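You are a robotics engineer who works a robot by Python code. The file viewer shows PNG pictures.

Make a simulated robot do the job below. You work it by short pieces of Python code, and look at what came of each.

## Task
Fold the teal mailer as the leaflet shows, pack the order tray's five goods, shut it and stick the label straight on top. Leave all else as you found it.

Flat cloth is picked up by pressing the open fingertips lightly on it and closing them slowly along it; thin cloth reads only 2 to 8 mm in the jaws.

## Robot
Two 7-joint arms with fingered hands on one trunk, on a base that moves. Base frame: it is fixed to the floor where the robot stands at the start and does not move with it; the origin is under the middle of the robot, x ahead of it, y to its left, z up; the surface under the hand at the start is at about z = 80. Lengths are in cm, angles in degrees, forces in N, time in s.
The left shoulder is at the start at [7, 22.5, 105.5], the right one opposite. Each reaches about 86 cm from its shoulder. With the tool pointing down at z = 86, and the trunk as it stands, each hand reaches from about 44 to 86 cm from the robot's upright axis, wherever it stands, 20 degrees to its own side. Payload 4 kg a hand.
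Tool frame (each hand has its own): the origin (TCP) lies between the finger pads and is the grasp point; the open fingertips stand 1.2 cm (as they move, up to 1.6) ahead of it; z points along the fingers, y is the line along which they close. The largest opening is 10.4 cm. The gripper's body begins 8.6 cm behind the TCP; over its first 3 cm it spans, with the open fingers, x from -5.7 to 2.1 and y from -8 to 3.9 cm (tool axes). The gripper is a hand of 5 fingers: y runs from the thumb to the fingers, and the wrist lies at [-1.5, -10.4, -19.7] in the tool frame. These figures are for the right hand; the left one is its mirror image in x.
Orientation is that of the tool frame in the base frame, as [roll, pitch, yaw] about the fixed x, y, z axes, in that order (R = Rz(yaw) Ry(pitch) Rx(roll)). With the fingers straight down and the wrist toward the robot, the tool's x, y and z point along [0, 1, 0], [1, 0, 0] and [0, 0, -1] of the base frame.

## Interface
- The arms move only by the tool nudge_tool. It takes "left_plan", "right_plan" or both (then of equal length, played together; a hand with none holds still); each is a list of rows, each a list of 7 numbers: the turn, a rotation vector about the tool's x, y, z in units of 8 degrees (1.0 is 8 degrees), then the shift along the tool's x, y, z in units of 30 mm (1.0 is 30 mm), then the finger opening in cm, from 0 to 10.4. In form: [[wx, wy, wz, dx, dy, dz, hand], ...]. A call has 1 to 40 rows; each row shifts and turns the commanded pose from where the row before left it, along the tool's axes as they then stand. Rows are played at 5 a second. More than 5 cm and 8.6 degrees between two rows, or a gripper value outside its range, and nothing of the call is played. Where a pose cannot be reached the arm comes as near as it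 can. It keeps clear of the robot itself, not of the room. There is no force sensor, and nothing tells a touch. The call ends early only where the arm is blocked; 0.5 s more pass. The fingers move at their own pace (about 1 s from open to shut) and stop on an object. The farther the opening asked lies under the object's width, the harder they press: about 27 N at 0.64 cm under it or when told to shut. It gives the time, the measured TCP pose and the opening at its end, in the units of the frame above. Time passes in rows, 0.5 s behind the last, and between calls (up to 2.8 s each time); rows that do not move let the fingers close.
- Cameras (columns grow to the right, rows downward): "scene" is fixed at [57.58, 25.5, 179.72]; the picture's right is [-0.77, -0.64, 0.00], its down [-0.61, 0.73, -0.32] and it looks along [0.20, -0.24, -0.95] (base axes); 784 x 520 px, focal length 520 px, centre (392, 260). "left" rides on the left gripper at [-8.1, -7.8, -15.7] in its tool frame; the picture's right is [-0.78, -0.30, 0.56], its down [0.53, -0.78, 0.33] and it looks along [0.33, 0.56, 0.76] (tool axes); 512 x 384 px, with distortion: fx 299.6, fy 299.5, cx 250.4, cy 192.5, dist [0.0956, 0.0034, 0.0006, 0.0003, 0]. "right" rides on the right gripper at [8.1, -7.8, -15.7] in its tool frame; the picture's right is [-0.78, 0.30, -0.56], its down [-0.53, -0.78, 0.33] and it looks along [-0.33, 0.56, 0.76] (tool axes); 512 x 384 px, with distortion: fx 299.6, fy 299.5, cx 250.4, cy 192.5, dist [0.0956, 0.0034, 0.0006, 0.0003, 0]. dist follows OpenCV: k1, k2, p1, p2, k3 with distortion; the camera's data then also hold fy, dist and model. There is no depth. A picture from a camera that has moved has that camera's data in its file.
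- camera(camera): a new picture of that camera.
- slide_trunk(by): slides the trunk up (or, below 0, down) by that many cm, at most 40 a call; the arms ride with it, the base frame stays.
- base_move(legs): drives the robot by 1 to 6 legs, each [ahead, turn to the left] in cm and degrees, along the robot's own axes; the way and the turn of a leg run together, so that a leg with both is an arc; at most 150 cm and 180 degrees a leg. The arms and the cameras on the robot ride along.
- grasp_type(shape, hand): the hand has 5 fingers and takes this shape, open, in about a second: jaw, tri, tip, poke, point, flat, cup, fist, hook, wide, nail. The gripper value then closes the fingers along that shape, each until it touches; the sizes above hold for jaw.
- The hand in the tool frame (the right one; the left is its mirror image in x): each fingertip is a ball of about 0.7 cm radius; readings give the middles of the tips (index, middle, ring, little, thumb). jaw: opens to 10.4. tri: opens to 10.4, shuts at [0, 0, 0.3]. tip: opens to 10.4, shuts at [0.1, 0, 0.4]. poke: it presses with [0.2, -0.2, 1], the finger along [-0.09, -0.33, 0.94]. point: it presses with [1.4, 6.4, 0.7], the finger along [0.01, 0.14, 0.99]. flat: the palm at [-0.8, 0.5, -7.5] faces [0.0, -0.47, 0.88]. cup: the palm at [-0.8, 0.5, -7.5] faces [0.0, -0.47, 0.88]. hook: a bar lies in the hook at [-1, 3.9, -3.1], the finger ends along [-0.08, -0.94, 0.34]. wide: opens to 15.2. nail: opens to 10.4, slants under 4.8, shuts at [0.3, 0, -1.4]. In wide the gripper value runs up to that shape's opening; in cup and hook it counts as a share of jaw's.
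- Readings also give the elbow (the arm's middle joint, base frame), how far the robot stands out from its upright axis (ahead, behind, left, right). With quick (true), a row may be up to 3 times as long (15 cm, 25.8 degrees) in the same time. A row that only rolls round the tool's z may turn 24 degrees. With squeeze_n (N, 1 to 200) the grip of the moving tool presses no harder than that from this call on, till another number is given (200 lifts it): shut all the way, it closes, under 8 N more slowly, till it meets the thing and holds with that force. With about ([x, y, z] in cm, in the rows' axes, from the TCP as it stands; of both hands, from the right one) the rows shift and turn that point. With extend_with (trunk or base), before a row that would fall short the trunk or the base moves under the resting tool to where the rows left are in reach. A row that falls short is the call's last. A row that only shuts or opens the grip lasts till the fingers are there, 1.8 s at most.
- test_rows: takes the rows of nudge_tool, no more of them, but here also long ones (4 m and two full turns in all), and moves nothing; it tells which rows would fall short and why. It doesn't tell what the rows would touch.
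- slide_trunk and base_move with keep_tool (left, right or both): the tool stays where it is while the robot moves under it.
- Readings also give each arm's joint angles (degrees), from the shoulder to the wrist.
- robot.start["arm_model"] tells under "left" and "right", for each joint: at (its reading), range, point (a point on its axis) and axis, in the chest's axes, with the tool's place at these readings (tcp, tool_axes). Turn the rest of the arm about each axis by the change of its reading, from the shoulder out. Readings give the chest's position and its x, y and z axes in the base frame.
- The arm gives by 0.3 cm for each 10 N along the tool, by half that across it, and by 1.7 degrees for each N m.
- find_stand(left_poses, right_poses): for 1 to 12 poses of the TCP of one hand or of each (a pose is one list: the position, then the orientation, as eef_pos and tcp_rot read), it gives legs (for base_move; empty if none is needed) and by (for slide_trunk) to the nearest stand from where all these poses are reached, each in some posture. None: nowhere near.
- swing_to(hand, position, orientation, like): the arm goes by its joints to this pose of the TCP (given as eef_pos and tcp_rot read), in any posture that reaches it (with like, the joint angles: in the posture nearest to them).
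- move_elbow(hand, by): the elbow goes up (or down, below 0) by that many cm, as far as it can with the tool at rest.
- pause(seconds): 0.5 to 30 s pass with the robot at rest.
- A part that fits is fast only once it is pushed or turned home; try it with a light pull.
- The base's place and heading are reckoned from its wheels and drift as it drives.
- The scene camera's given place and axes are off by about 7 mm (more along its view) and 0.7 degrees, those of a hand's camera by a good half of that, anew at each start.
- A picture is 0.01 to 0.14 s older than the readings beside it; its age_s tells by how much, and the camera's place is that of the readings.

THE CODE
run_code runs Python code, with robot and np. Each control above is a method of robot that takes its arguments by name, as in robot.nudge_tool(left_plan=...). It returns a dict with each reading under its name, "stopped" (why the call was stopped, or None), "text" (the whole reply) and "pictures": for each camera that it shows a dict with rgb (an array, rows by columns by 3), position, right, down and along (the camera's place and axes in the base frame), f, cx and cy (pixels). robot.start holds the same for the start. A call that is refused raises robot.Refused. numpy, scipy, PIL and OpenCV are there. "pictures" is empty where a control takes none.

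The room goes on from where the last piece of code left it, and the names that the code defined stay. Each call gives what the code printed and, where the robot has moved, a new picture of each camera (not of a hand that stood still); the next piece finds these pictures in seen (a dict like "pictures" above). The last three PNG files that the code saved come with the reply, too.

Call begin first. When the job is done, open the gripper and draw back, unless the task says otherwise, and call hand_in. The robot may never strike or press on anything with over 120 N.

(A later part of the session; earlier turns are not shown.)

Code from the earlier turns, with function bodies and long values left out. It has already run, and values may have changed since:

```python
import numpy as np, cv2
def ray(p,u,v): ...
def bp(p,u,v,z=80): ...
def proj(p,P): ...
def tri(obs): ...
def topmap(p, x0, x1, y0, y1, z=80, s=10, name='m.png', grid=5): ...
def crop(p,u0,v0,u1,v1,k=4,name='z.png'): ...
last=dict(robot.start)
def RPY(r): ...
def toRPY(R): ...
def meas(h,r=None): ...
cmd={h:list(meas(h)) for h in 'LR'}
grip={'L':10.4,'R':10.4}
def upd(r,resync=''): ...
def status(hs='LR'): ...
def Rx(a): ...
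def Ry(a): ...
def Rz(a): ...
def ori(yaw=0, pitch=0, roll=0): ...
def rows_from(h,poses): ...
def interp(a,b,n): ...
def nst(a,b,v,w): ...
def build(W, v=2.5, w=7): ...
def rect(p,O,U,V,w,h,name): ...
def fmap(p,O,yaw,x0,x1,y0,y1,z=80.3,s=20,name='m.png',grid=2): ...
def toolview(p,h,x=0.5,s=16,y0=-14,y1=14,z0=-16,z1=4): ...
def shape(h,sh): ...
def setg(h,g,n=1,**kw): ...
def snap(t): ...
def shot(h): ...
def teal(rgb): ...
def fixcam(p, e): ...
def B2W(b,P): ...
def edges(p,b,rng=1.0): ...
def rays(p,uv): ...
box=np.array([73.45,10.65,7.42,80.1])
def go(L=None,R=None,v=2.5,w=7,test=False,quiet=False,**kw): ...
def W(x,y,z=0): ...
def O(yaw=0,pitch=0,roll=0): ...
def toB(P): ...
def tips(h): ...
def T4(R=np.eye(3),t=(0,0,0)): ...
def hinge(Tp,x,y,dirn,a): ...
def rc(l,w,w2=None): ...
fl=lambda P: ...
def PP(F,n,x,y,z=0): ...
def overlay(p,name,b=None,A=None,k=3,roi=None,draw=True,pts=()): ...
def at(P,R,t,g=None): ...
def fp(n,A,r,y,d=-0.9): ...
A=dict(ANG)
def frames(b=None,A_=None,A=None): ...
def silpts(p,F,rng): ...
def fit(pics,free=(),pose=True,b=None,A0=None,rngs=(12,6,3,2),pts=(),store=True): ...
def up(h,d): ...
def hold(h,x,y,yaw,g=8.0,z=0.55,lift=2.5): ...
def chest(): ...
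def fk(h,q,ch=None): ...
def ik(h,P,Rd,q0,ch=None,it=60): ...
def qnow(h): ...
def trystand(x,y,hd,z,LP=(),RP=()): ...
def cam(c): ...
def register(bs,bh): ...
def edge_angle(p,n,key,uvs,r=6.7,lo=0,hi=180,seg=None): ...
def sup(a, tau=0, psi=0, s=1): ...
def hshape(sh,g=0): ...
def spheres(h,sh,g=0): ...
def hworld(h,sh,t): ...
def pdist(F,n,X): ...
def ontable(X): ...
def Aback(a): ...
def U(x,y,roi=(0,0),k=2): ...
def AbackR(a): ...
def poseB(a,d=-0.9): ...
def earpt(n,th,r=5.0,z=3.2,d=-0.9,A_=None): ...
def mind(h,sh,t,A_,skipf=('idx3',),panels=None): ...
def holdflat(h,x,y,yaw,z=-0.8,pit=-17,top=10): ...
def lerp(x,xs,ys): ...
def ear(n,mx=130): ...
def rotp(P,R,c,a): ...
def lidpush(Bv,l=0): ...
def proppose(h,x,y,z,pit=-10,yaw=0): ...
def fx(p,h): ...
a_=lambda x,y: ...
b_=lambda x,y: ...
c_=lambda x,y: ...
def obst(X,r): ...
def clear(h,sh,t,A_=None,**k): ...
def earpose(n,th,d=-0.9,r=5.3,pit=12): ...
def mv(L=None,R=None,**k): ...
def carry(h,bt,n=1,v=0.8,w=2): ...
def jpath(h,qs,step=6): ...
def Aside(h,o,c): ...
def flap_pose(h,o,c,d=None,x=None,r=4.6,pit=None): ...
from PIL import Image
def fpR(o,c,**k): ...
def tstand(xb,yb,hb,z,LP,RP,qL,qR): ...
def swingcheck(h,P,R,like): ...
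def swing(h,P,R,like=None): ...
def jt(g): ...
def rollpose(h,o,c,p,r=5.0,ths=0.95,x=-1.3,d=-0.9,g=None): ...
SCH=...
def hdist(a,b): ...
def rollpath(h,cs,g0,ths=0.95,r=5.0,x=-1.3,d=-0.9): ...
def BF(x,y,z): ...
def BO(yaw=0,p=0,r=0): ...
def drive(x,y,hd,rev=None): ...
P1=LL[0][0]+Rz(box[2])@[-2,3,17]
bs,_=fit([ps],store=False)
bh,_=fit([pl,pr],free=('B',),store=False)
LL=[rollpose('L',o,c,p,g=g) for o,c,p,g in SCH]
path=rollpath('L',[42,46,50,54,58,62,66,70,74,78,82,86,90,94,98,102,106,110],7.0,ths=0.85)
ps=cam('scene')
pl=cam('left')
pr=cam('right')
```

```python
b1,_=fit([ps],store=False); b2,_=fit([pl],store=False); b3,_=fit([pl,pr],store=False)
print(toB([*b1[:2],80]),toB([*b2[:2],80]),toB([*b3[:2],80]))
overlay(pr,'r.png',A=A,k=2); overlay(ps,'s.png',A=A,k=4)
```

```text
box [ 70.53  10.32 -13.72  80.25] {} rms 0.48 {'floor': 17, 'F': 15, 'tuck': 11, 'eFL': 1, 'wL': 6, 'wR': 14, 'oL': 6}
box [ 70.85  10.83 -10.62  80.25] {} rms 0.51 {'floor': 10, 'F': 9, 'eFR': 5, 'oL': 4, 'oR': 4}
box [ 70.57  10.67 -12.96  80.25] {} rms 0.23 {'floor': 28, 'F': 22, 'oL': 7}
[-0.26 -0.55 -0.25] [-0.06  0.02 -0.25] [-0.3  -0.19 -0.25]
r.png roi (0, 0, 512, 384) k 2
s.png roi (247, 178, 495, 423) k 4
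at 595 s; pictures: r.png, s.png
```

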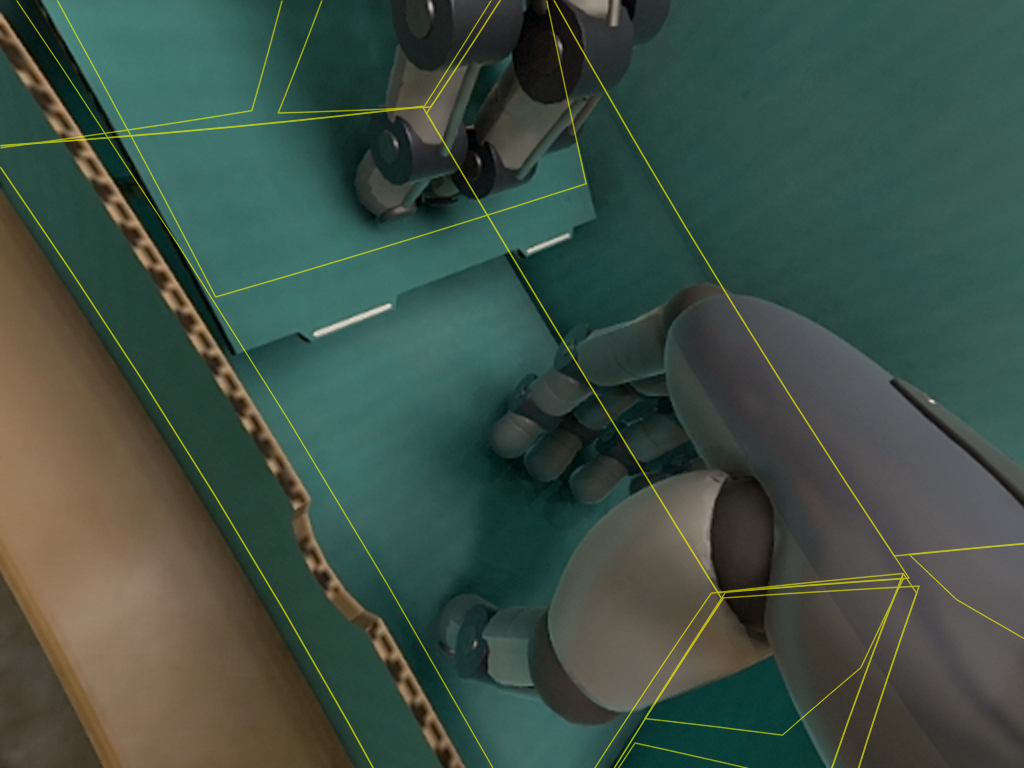

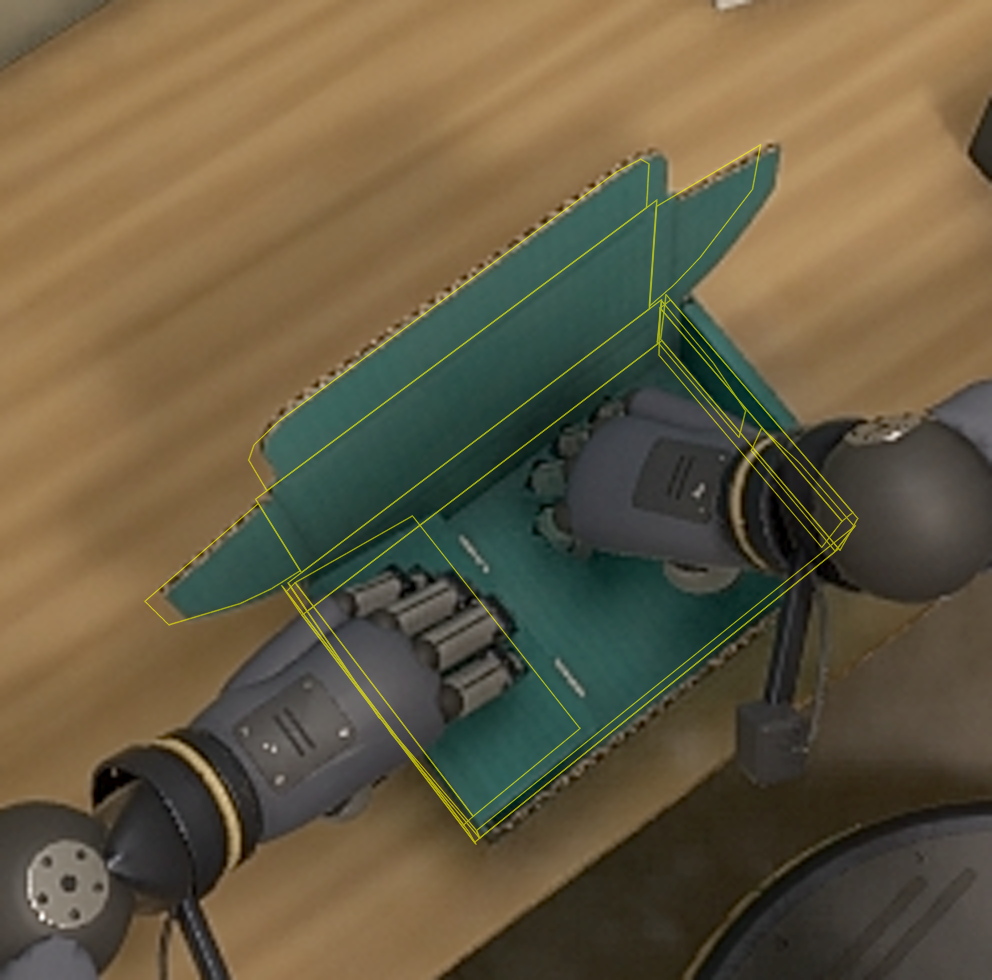

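```python
box[:2]=W(-0.3,-0.25)[:2]; box[2]=-13.0
path=rollpath('L',[115,120,125,130,135,140,145,150,155],grip['L'],ths=0.9)
mv(L=path,v=3,w=8); print(toB(tips('L')))
z0=cmd['L'][0][2]+0.2
path=[(np.r_[t[0][:2],max(t[0][2],z0)],t[1],t[2]) for t in rollpath('L',[159,163,167,171,175,180],grip['L'],ths=0.85)]
mv(L=path+[path[-1]],v=3,w=8); print(toB(tips('L')))
A.update(Aside('L',90,180))
pl=cam('left'); pr=cam('right')
overlay(pr,'r.png',A=A,k=2,draw=False)
```

```text
L pos [71.4  20.65 83.08] rpy [172.5  -0.1 -13. ] open 3.08 err [-0.11  0.11 -0.05] 0.2 q [35, 40, -58, 94, 90, -61, -65] elb [55.0, 56.0, 105.0]
[[-2.05  7.88  2.79]
 [-0.35  7.73  2.83]
 [ 1.3   7.6   3.14]
 [ 2.89  8.1   4.29]
 [-1.45 11.54  2.54]]
L pos [71.48 21.07 83.17] rpy [179.4  -0.3 -13.1] open 2.05 err [-0.23 -0.33 -0.16] 0.7 q [38, 40, -61, 97, 82, -63, -58] elb [56.0, 55.0, 106.0]
[[-1.96  8.5   2.57]
 [-0.38  8.42  2.66]
 [ 1.26  8.42  2.95]
 [ 2.86  8.78  4.15]
 [-1.39 11.56  2.76]]
r.png roi (0, 0, 512, 384) k 2
at 599 s; pictures: scene, left, r.png
```

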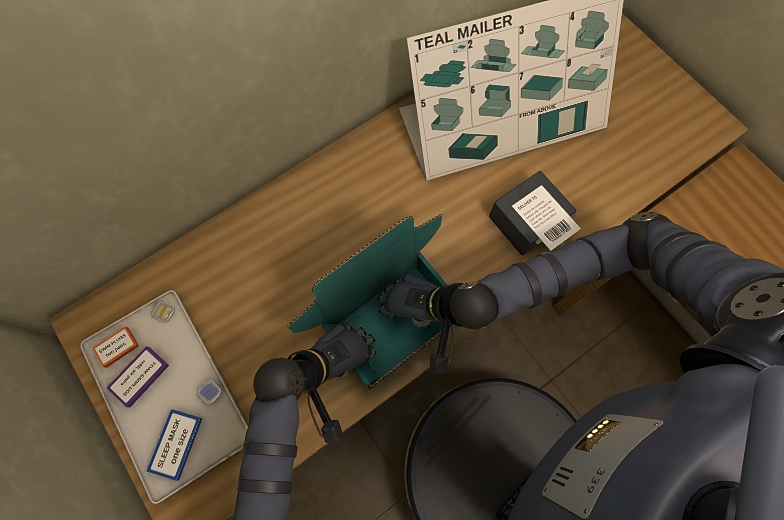

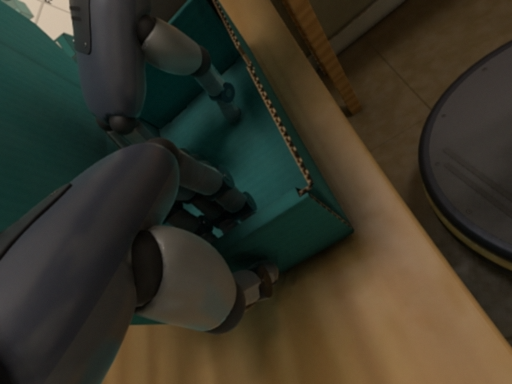

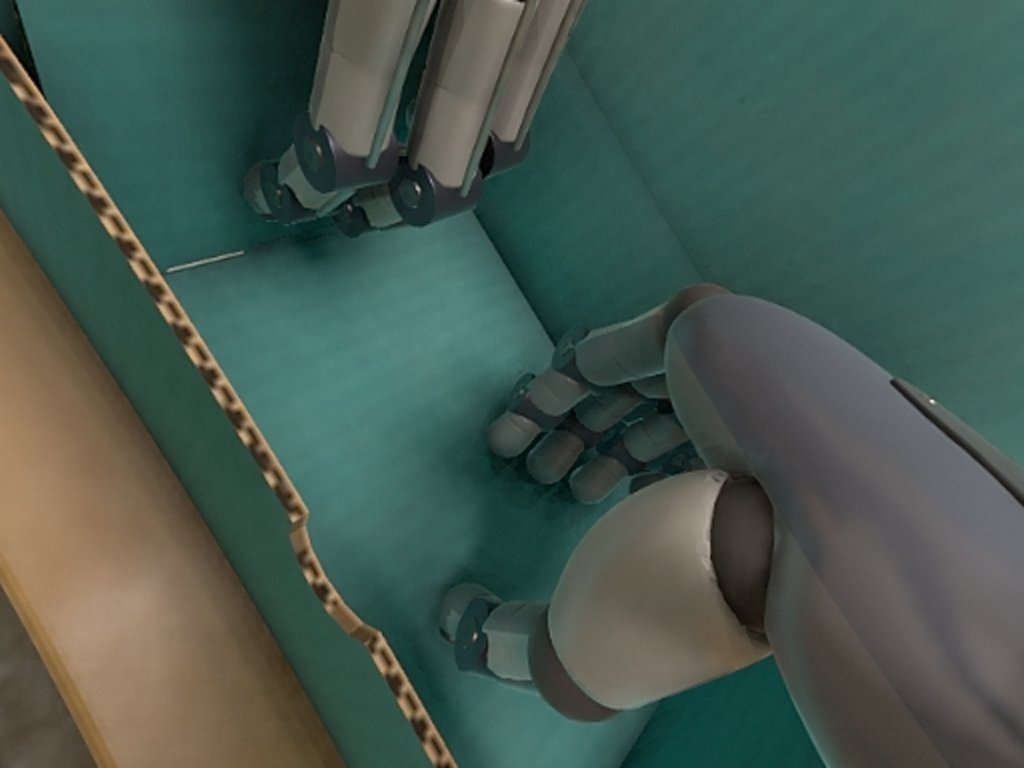

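```python
for i in range(3):
    go(L=[up('L',0.25)]*2,v=0.3); T=toB(tips('L')); print(T[1],T[4])
    if T[4][1]-T[1][1]<2.5: break
pl=cam('left'); pr=cam('right')
overlay(pr,'r.png',A=A,k=2,draw=False)
```

```text
L pos [71.47 21.28 83.32] rpy [179.8  -0.2 -13.3] open 1.87 err [-0.24 -0.12 -0.26] 0.4 q [38, 40, -61, 97, 82, -63, -58] elb [56.0, 55.0, 106.0]
[-0.49  8.65  2.86] [-1.56 11.78  2.85]
L pos [71.68 21.57 83.45] rpy [-179.9   -0.2  -13.2] open 1.22 err [-0.03  0.17 -0.38] 0.3 q [38, 40, -61, 97, 82, -64, -57] elb [56.0, 55.0, 107.0]
[-0.25  9.62  2.98] [-1.43 11.65  3.1 ]
r.png roi (0, 0, 512, 384) k 2
at 601 s; pictures: scene, left, r.png
```

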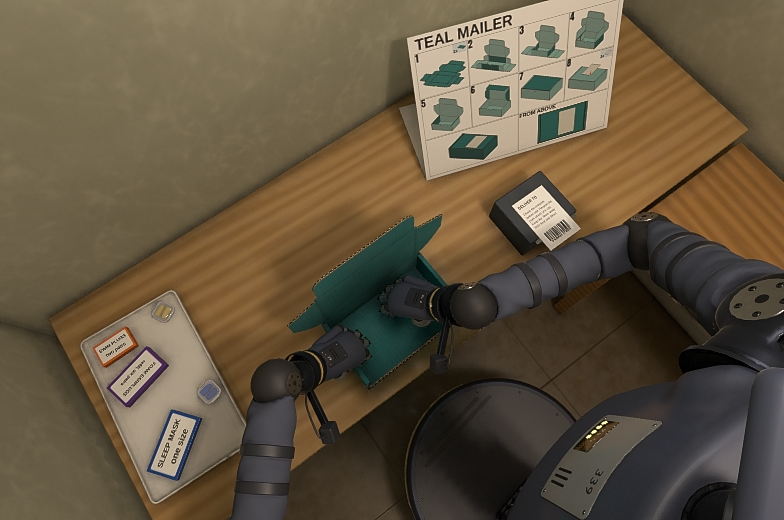

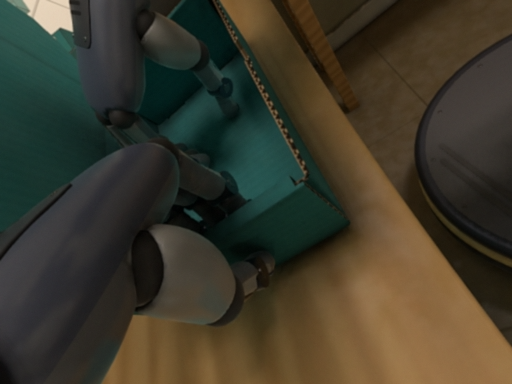

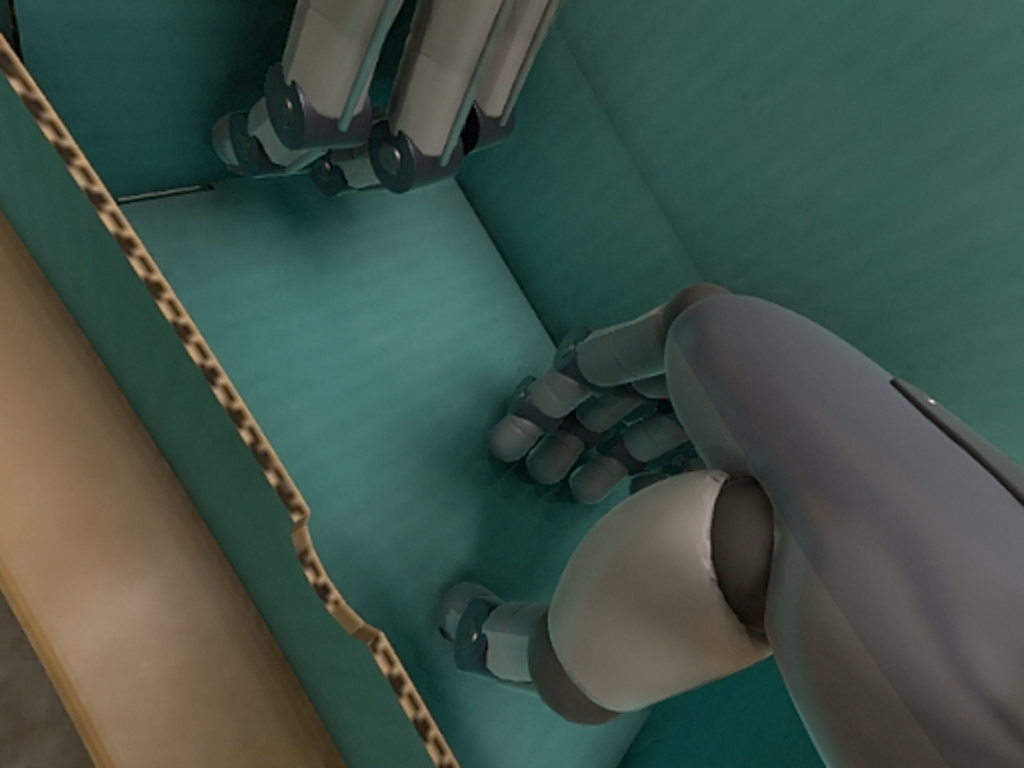

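```python
go(L=[up('L',-0.5),up('L',-1.0)],v=0.3)
go(L=[up('L',0.35)],v=0.3,quiet=True)
go(L=[(None,None,1.5),(None,None,2.0),(None,None,2.6),(None,None,3.2)])
pl=cam('left'); pr=cam('right')
overlay(pr,'r.png',A=A,k=2,draw=False); print(toB(tips('L')))
```

```text
L pos [71.73 21.41 83.09] rpy [180.   -0.7 -13.2] open 0.98 err [0.02 0.01 0.26] 0.7 q [38, 40, -61, 97, 82, -63, -58] elb [56.0, 55.0, 106.0]
L pos [71.49 21.45 83.12] rpy [-179.9   -0.3  -13.1] open 3.19 err [-0.22  0.05 -0.06] 0.3 q [38, 40, -61, 97, 82, -63, -58] elb [56.0, 55.0, 106.0]
r.png roi (0, 0, 512, 384) k 2
[[-2.14  8.46  2.51]
 [-0.44  8.46  2.38]
 [ 1.21  8.45  2.89]
 [ 2.72  8.14  4.09]
 [-1.51 13.21  2.54]]
at 606 s; pictures: scene, left, r.png
```

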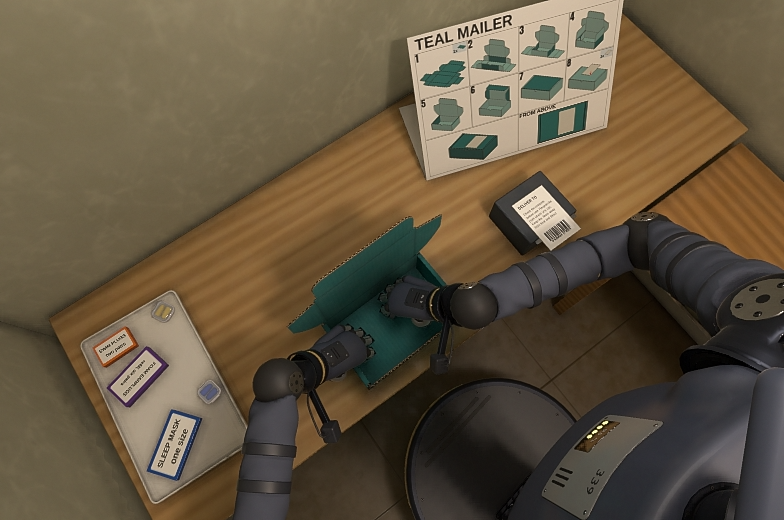

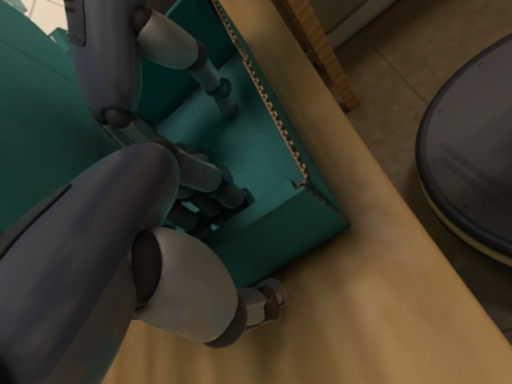

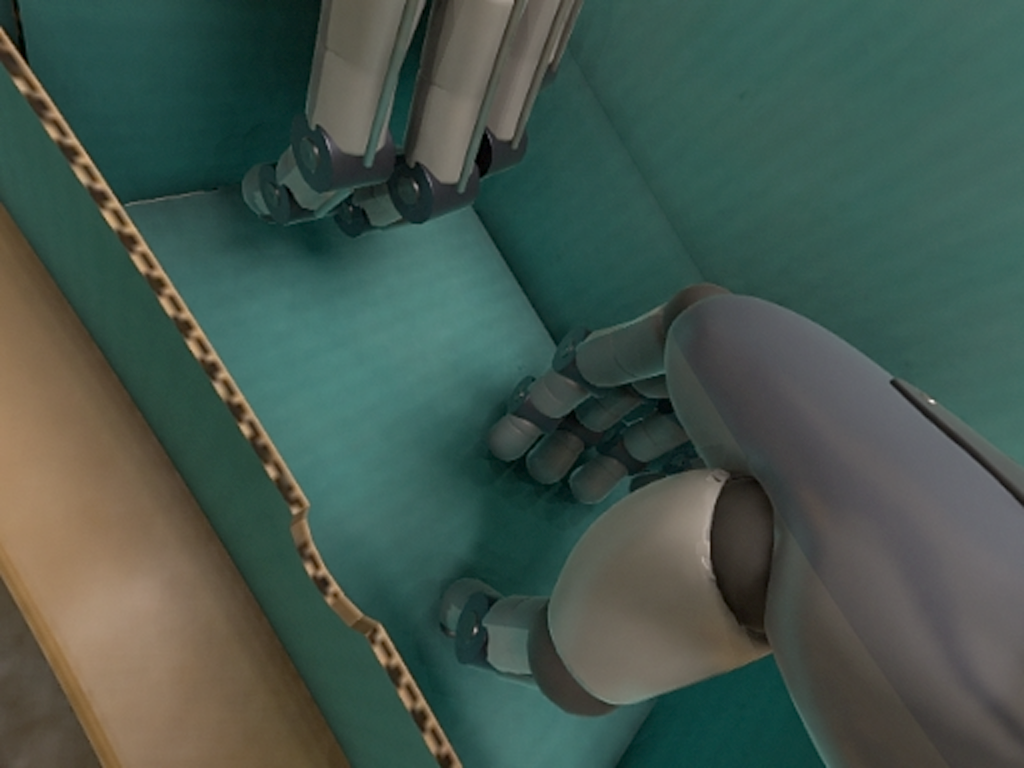

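```python
A.update(oL=90,rL=90,iL=90,eFL=90,eBL=90)
mv(L=[up('L',3),(cmd['L'][0]+[0,0,9],None,3.2),(W(-4,13,20),O(-70,5),4)],v=2,quiet=True)
mv(R=[up('R',1.5),up('R',4)],v=1.0,quiet=True)
mv(R=[(W(-0.8,-3,12),),(W(-4,-8,18),O(45,0))],v=2,quiet=True)
ps=cam('scene'); pl=cam('left'); pr=cam('right')
fit([ps],free=('B',),store=False); fit([pl,pr],free=('B',),store=False)
overlay(pl,'l.png',A=A,k=2,draw=False); overlay(pr,'r.png',A=A,k=2,draw=False)
im=ps['rgb'][270:515,65:265]; Image.fromarray(im).resize((1000,1225),Image.BICUBIC).save('t.png')
```

```text
box [ 70.5   10.48 -13.68  80.25] {'B': np.float64(89.3)} rms 0.45 {'floor': 21, 'F': 22, 'tuck': 17, 'eFR': 5, 'wL': 6, 'wR': 14, 'oL': 5, 'rL': 1, 'oR': 5}
box [ 70.36  10.24 -12.52  80.25] {'B': np.float64(89.0)} rms 0.47 {'floor': 36, 'F': 38, 'eFR': 1, 'wL': 9, 'wR': 6, 'oL': 17, 'oR': 24, 'rR': 19, 'tuck': 2, 'eFL': 1, 'rL': 11}
l.png roi (0, 0, 512, 384) k 2
r.png roi (0, 0, 512, 384) k 2
at 613 s; pictures: scene, right, left, l.png, r.png, t.png
```

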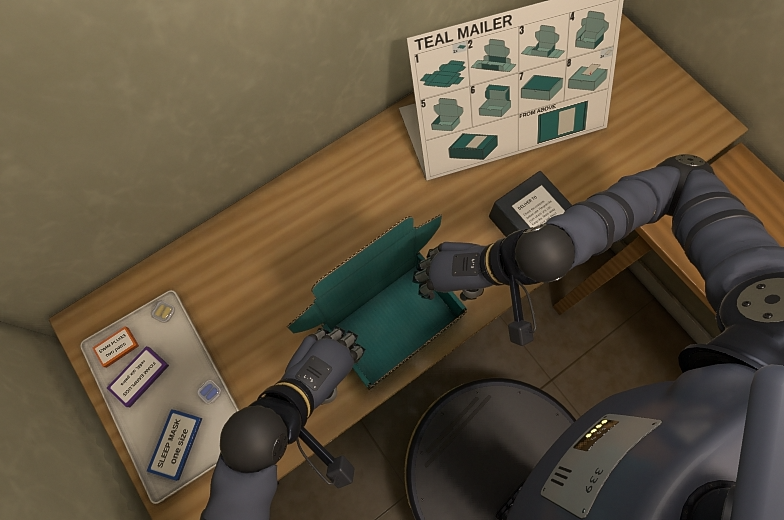

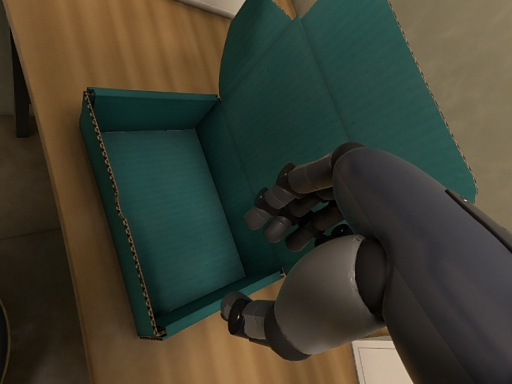

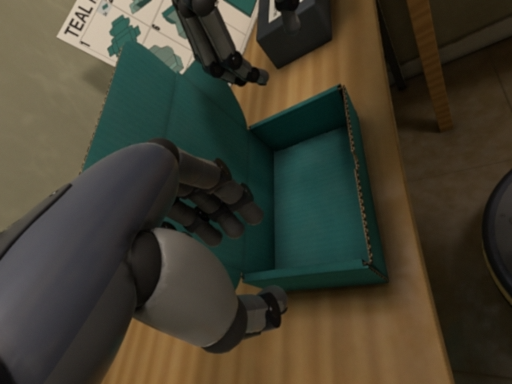

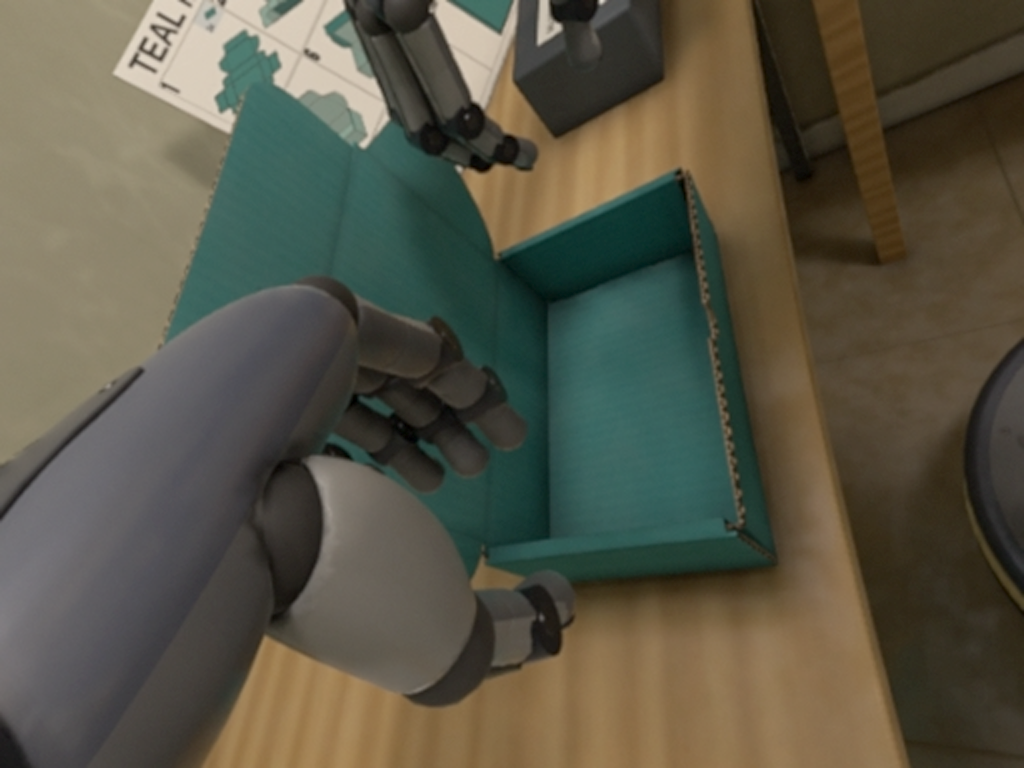

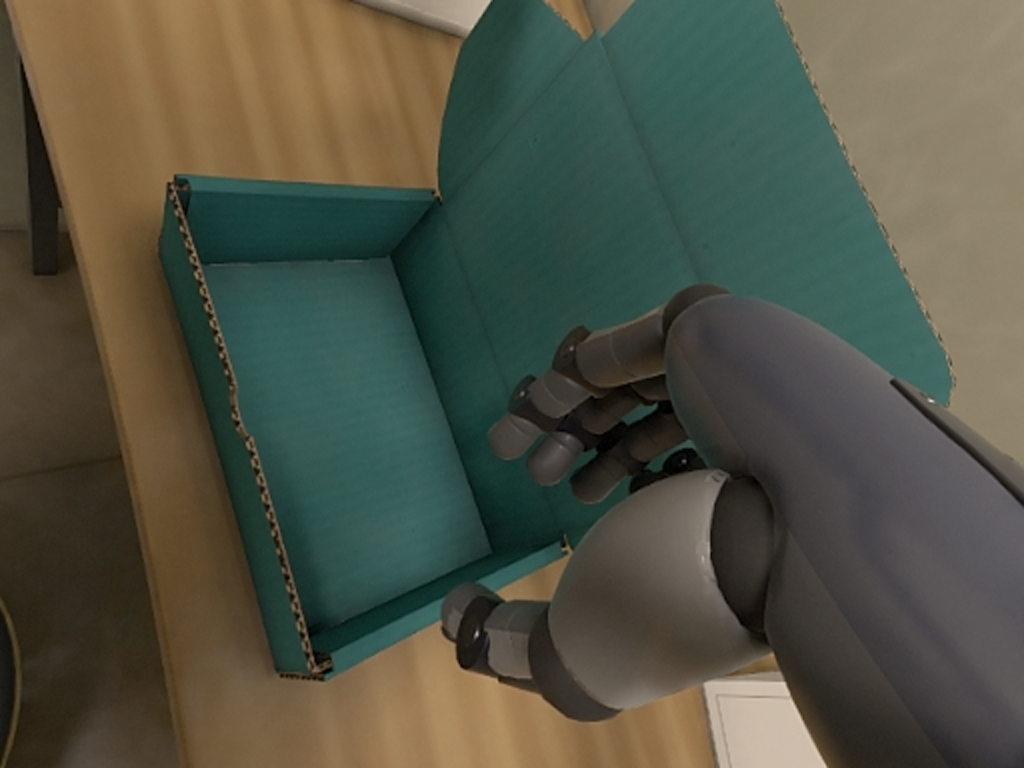

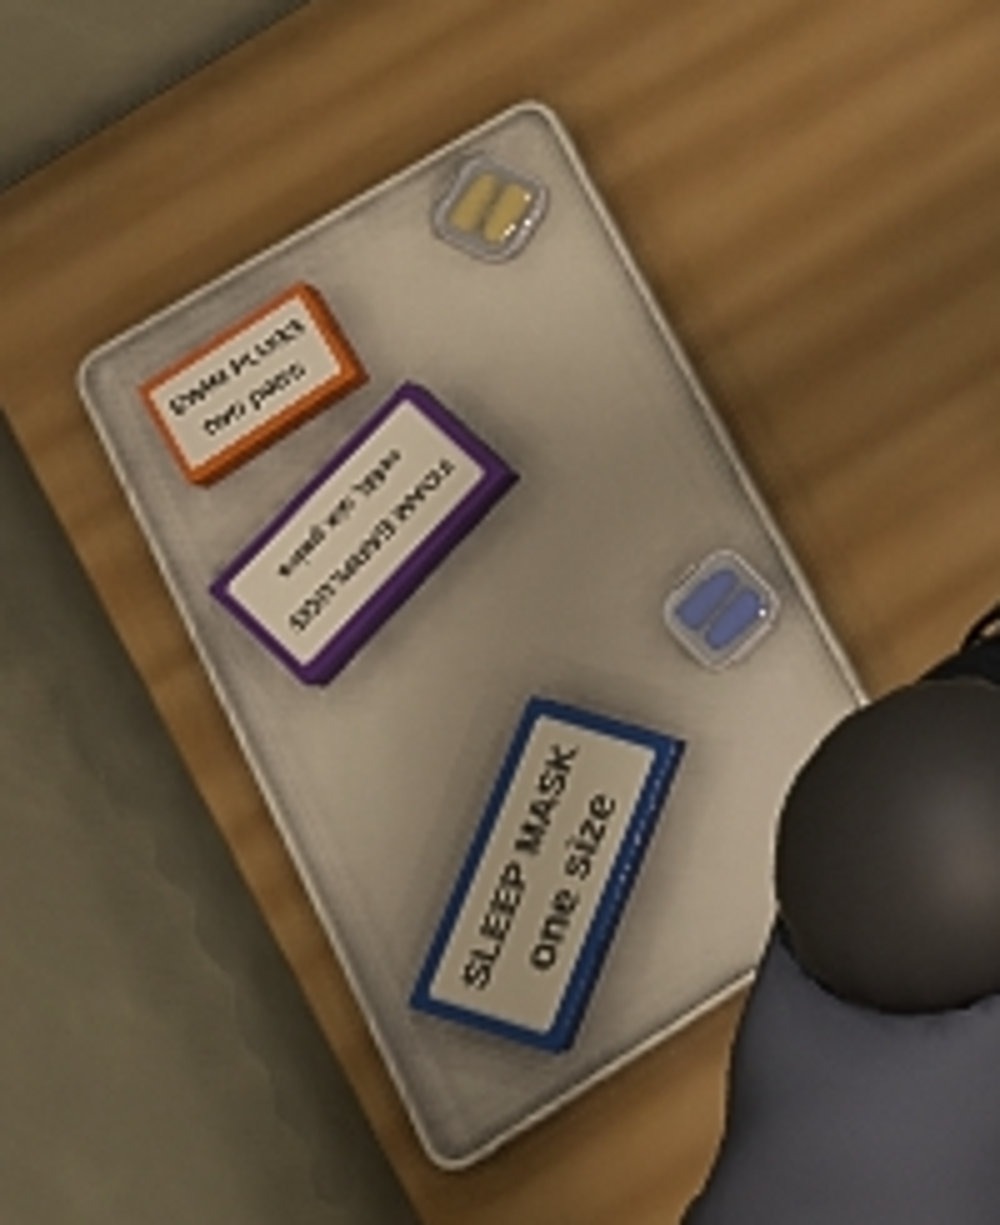

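```python
box[:]=[70.4,10.35,-13.0,80.25]
ps_t=ps
def T2(u,v): return (65+(u+0.5)/5-0.5,270+(v+0.5)/5-0.5)
GC={'mask':[(530,698),(672,737),(557,1050),(410,1003)],'foam':[(410,383),(503,472),(305,682),(210,590)],'swim':[(303,282),(355,378),(193,483),(138,388)],
    'blue':[(722,545),(783,605),(715,672),(660,612)],'yel':[(462,150),(552,182),(510,265),(425,228)]}
G={}
for n,c in GC.items():
    P=np.array([bp(ps_t,*T2(*q),82.5) for q in c]); e=[P[1]-P[0],P[2]-P[1],P[2]-P[3],P[3]-P[0]]
    print(n,P.mean(0),[round(np.linalg.norm(x),1) for x in e],[round(np.degrees(np.arctan2(x[1],x[0]))) for x in e]); G[n]=P.mean(0)
print([bp(ps_t,*T2(*q),81.5) for q in ((535,100),(75,370),(445,1170))])
pk=[(G['mask'],ori(22,0)),(G['foam'],ori(-2,0)),(G['swim'],ori(-10,10)),(G['blue'],ori(-5,0)),(G['yel'],ori(25,0)),(W(1,0,2.5),O(0,0)),(W(0,0,14),O(0,0))]
qP=[20,20,-45,100,10,-75,45]
def tst(x,y,hd,z,LP,q0,h='L'):
    ch=(np.array([x,y,z]),Rz(hd)); print('stand',x,y,hd,z,'edge dist %.0f'%((59.9+0.25*(y-10)-x)*0.97))
    for t in LP:
        q,e,pts=ik(h,t[0],t[1],np.array(q0,float),ch); print('  err %.1f'%e,np.round(q).astype(int),'elb',np.round(pts[3]),'wall %.0f'%(pts[3][1]+.245*pts[3][0]))
for st in ((36,16,5,120),(38,20,0,122),(36,22,-5,120)): tst(*st,pk,qP)
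```

```text
mask [86.83 52.03 82.5 ] [np.float64(5.5), np.float64(10.8), np.float64(5.5), np.float64(10.6)] [-155, 114, -157, 114]
foam [100.76  48.12  82.5 ] [np.float64(5.1), np.float64(9.7), np.float64(5.2), np.float64(9.8)] [179, 90, 180, 90]
swim [108.06  47.    82.5 ] [np.float64(4.4), np.float64(6.7), np.float64(4.4), np.float64(6.8)] [164, 75, 166, 75]
blue [88.37 41.73 82.5 ] [np.float64(3.3), np.float64(3.2), np.float64(3.1), np.float64(3.1)] [178, 86, 176, 89]
yel [106.03  36.7   82.5 ] [np.float64(3.9), np.float64(3.4), np.float64(3.7), np.float64(3.2)] [-160, 109, -164, 111]
[array([108.19,  32.69,  81.5 ]), array([114.02,  51.01,  81.5 ]), array([82.59, 61.25, 81.5 ])]
stand 36 16 5 120 edge dist 25
  err 0.0 [ 18  42 -25 107  20 -77  48] elb [48. 61. 97.] wall 73
  err 0.0 [ 42  31 -35  74  36 -62  14] elb [60. 57. 99.] wall 71
  err 0.0 [ 50  25 -40  55  46 -43  -2] elb [ 64.  54. 101.] wall 70
  err 0.0 [ 25  39 -35 107  29 -70  30] elb [52. 60. 97.] wall 72
  err 0.0 [ 50   7 -37  58   4 -72  49] elb [ 67.  44. 100.] wall 60
  err 0.0 [ 18   3 -67 117 -11 -97  48] elb [52. 40. 89.] wall 53
  err 0.0 [  14  -14  -57  127  -21 -115   27] elb [51. 30. 90.] wall 43
stand 38 20 0 122 edge dist 24
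  err 0.0 [  8  45 -23 115  15 -78  56] elb [50. 65. 99.] wall 78
  err 0.0 [ 33  36 -33  85  31 -63  24] elb [ 61.  61. 100.] wall 76
  err 0.0 [ 40  32 -38  69  38 -44  11] elb [ 65.  59. 101.] wall 75
  err 0.0 [ 17  41 -34 113  22 -71  38] elb [54. 63. 98.] wall 77
  err 0.0 [ 43  11 -36  68   1 -77  54] elb [68. 47. 99.] wall 64
  err 0.0 [ 14   1 -69 114 -17 -96  53] elb [54. 41. 90.] wall 55
  err 0.0 [  11  -13  -61  125  -27 -113   33] elb [52. 33. 91.] wall 46
stand 36 22 -5 120 edge dist 26
  err 0.0 [  6  47 -19 117  16 -82  59] elb [51. 67. 98.] wall 80
  err 0.0 [ 32  39 -30  87  32 -66  26] elb [62. 62. 99.] wall 77
  err 0.0 [ 39  35 -34  72  37 -47  14] elb [ 65.  60. 100.] wall 76
  err 0.0 [ 17  43 -31 115  23 -74  41] elb [56. 65. 97.] wall 78
  err 0.0 [ 44  13 -34  69   2 -80  55] elb [69. 48. 98.] wall 65
  err 0.0 [  18    0  -66  114  -15 -100   54] elb [56. 41. 89.] wall 55
  err 0.0 [  12  -17  -56  123  -30 -115   30] elb [52. 32. 90.] wall 44
at 613 s; pictures: none, as the robot has not moved
```

```python
mv(L=(BF(40,12,104),BO(-25,0),6),R=(BF(34,-26,104),BO(20,0),4),v=2.5,w=6)
r=upd(robot.base_move(legs=[[6,10]]),'LR'); print(last['robot x, y, heading']); status()
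mv(L=(np.array([78,44,102.]),ori(15,0),7),v=2.5,w=6)
ps=cam('scene'); pl=cam('left'); pr=cam('right'); pl1=pl
overlay(pl,'l.png',A=A,k=2,draw=False,pts=list(G.values())); overlay(pr,'r.png',A=A,k=2)
```

```text
right hand would fall short: row 3, 4, 5, 6, 7, 8, 9 (row 3: joint 4 at its end (1 is at the shoulder); short by 1.9 cm and 2.0 degrees; the last pose is in reach with the trunk moved by 15.0 cm; with extend_with the robot looks for a place from which the rows are in reach)
left fingertips at the last pose, as now bent (base frame): [[70.5, 21.7, 103.5], [71.4, 23.2, 103.5], [72.3, 24.6, 103.9], [73.3, 25.8, 105.1], [66.2, 25.1, 103.6]]
right fingertips at the last pose, as now bent (base frame): [[61.3, -12.4, 103.6], [61.7, -14.0, 103.6], [62.1, -15.7, 104.0], [62.7, -16.9, 105.2], [56.1, -14.3, 103.7]]

Traceback (most recent call last):
  File "code142", line 1, in <module>
    mv(L=(BF(40,12,104),BO(-25,0),6),R=(BF(34,-26,104),BO(20,0),4),v=2.5,w=6)
    ~~^^^^^^^^^^^^^^^^^^^^^^^^^^^^^^^^^^^^^^^^^^^^^^^^^^^^^^^^^^^^^^^^^^^^^^^
  File "code72", line 6, in mv
    if not ok: print(f.getvalue()); raise RuntimeError('not in reach')
                                    ^^^^^^^^^^^^^^^^^^^^^^^^^^^^^^^^^^
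RuntimeError: not in reach
at 613 s; pictures: scene
```

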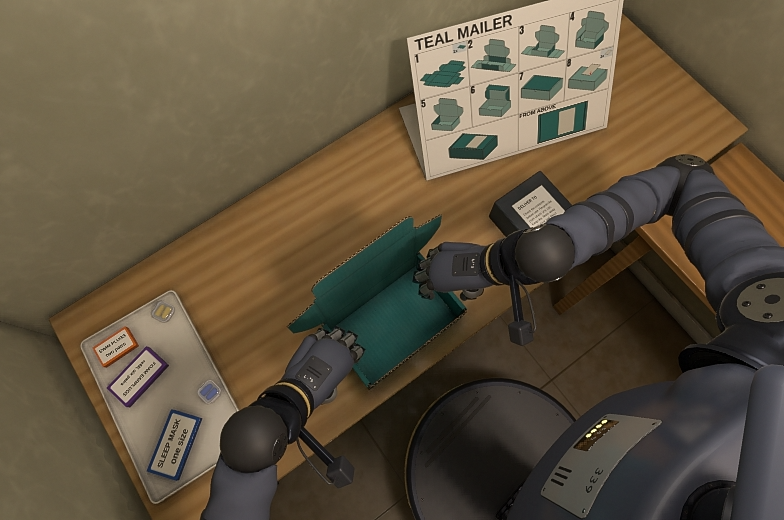

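```python
mv(L=[(W(-5,16,22),O(-55,3),5),(BF(40,16,104),BO(-25,0),6)],R=[(W(-6,-20,20),O(55,5),4),(BF(32,-38,102),BO(65,15),4)],v=2.5,w=6)
r=upd(robot.base_move(legs=[[6,10]]),'LR'); print(last['robot x, y, heading']); status()
mv(L=(np.array([79,44,102.]),ori(15,0),7),v=2.5,w=6)
ps=cam('scene'); pl=cam('left'); pr=cam('right'); pl1=pl
overlay(pl,'l.png',A=A,k=2,draw=False,pts=list(G.values())); overlay(pr,'r.png',A=A,k=2)
```

```text
right hand would fall short: row 4, 5 (row 4: joint 4 at its end (1 is at the shoulder); short by 2.2 cm and 2.0 degrees; another posture of the arm reaches the last pose; with extend_with the robot looks for a place from which the rows are in reach)
left fingertips at the last pose, as now bent (base frame): [[70.9, 25.7, 103.5], [71.8, 27.1, 103.5], [72.7, 28.6, 103.9], [73.7, 29.7, 105.1], [66.5, 29.1, 103.6]]
right fingertips at the last pose, as now bent (base frame): [[56.5, -22.7, 102.3], [58.0, -23.6, 102.3], [59.4, -24.5, 102.7], [60.6, -25.2, 103.9], [54.3, -27.6, 101.0]]

Traceback (most recent call last):
  File "code143", line 1, in <module>
    mv(L=[(W(-5,16,22),O(-55,3),5),(BF(40,16,104),BO(-25,0),6)],R=[(W(-6,-20,20),O(55,5),4),(BF(32,-38,102),BO(65,15),4)],v=2.5,w=6)
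    ~~^^^^^^^^^^^^^^^^^^^^^^^^^^^^^^^^^^^^^^^^^^^^^^^^^^^^^^^^^^^^^^^^^^^^^^^^^^^^^^^^^^^^^^^^^^^^^^^^^^^^^^^^^^^^^^^^^^^^^^^^^^^^^^
  File "code72", line 6, in mv
    if not ok: print(f.getvalue()); raise RuntimeError('not in reach')
                                    ^^^^^^^^^^^^^^^^^^^^^^^^^^^^^^^^^^
RuntimeError: not in reach
at 613 s; pictures: scene
```

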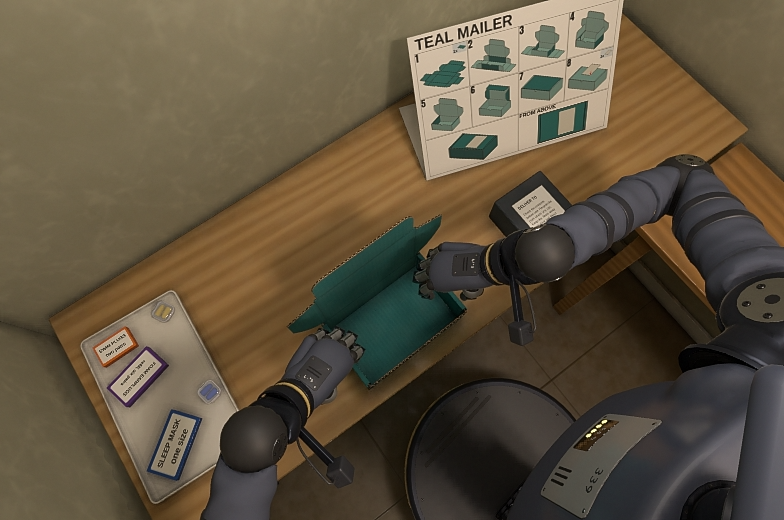

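```python
mv(L=[(W(-5,16,22),O(-55,3),5),(BF(40,16,104),BO(-25,0),6)],R=[(W(-3,-19,18),O(70,5),4),(BF(33,-38,101),BO(70,15),4)],v=2.5,w=6)
r=upd(robot.base_move(legs=[[6,10]]),'LR'); print(last['robot x, y, heading']); status()
mv(L=(np.array([79,44,102.]),ori(15,0),7),v=2.5,w=6)
ps=cam('scene'); pl=cam('left'); pr=cam('right'); pl1=pl
overlay(pl,'l.png',A=A,k=2,draw=False,pts=list(G.values())); overlay(pr,'r.png',A=A,k=2)
```

```text
L pos [ 68.93  27.55 103.83] rpy [179.8  -0.1  59. ] open 5.89 err [-0.1  -0.07 -0.17] 0.3 q [43, 57, -46, 144, 49, -84, 46] elb [54.0, 63.0, 114.0]
R pos [ 56.44 -25.62 101.04] rpy [165.3   0.2 154.3] open 3.91 err [-0.17 -0.22  0.04] 0.4 q [38, 108, -67, 113, 157, -50, -102] elb [24.0, -39.0, 134.0]
[33.87, 15.61, 3.7]
L pos [ 72.07  34.2  103.93] rpy [179.8   0.   68.7] open 5.89 err [0. 0. 0.] 0.0 q [43, 57, -46, 144, 49, -84, 46] elb [51.0, 66.0, 114.0]
R pos [ 69.03 -20.14 101.1 ] rpy [165.2   0.3 164.1] open 3.91 err [0. 0. 0.] 0.0 q [38, 108, -68, 113, 157, -50, -102] elb [40.0, -39.0, 134.0]
L pos [ 79.12  44.12 101.82] rpy [180.    0.  105.2] open 6.93 err [ 0.12  0.12 -0.18] 0.2 q [40, 58, -43, 131, 38, -93, 66] elb [51.0, 67.0, 113.0]
l.png roi (0, 0, 512, 384) k 2
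r.png roi (0, 0, 512, 384) k 2
at 620 s; pictures: scene, right, left, l.png, r.png
```

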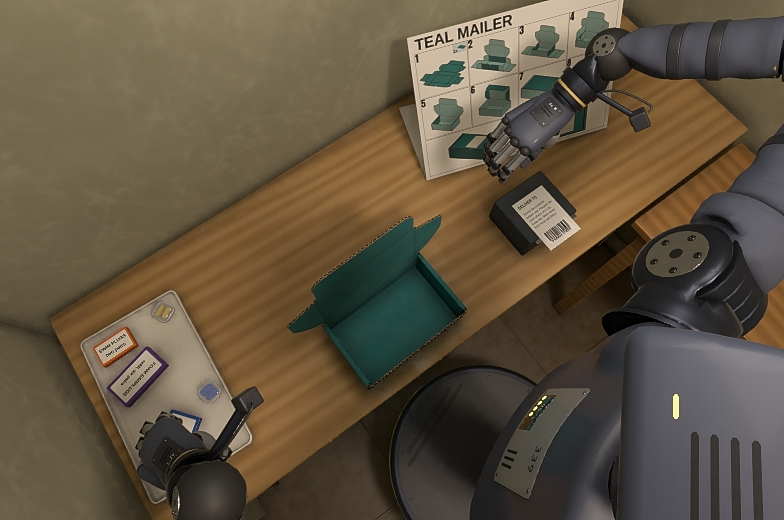

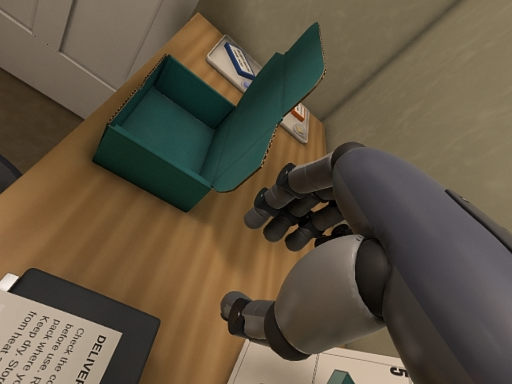

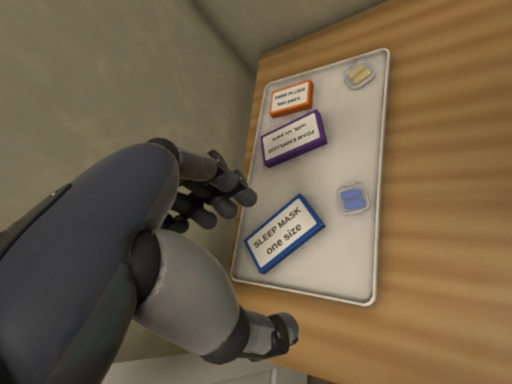

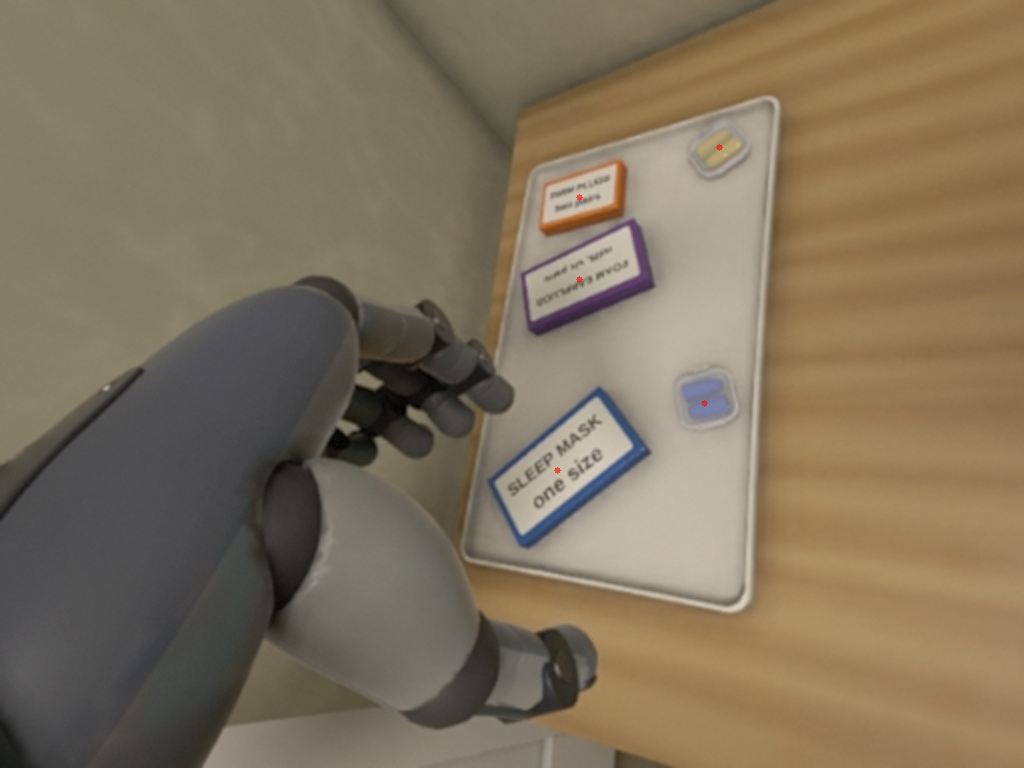

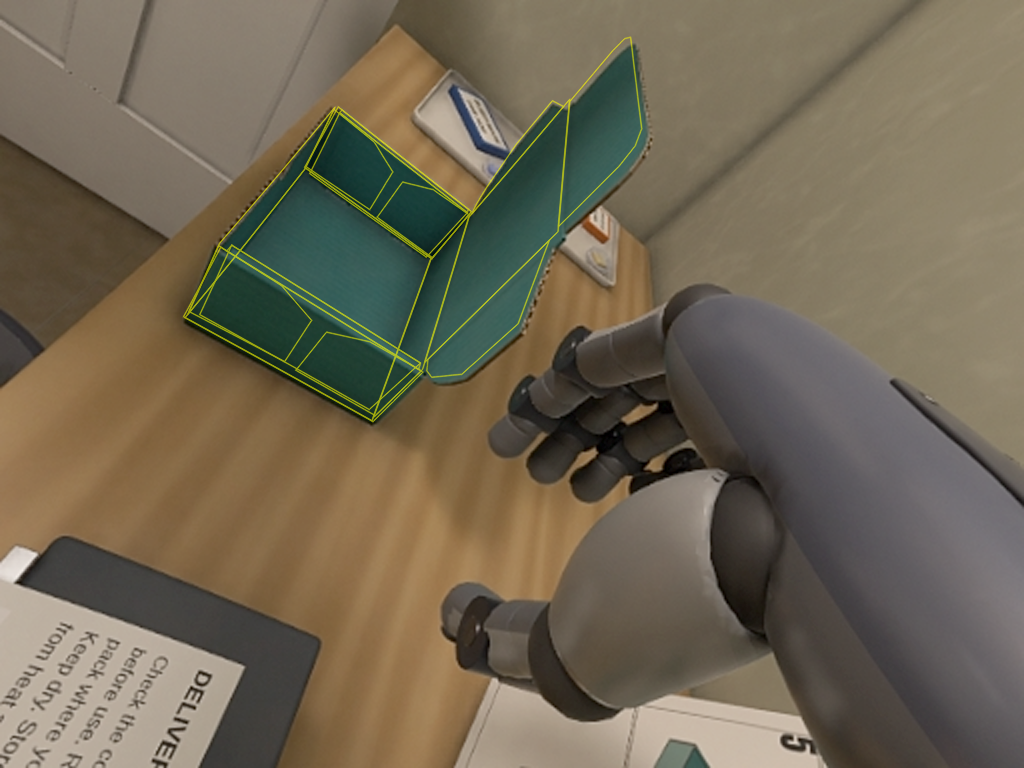

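```python
def vplane(p,u1,u2):
    o,d1=ray(p,*u1); _,d2=ray(p,*u2); n=np.cross(d1,d2); n/=np.linalg.norm(n); return n,n@o
n1,c1=vplane(pl,(385/2,0),(510/2,148/2)); n2,c2=vplane(pr,(915/2,0),(648/2,240/2))
X=np.linalg.solve(np.array([n1,n2,[0,0,1]]),[c1,c2,90]); print('room corner',X,X[1]+.245*X[0])
mv(L=(np.array([90,38,92.]),ori(25,0),7),v=2.5,w=6)
pl2=cam('left')
overlay(pl2,'l.png',A=A,k=3,draw=False,pts=list(G.values()))
```

```text
room corner [124.7   55.73  90.  ] 86.2793016702856
L pos [90.13 37.92 92.17] rpy [-179.7   -0.3  115. ] open 6.94 err [ 0.13 -0.08  0.17] 0.4 q [44, 34, -55, 102, 19, -90, 70] elb [59.0, 57.0, 107.0]
l.png roi (0, 0, 512, 384) k 3
at 622 s; pictures: scene, left, l.png
```

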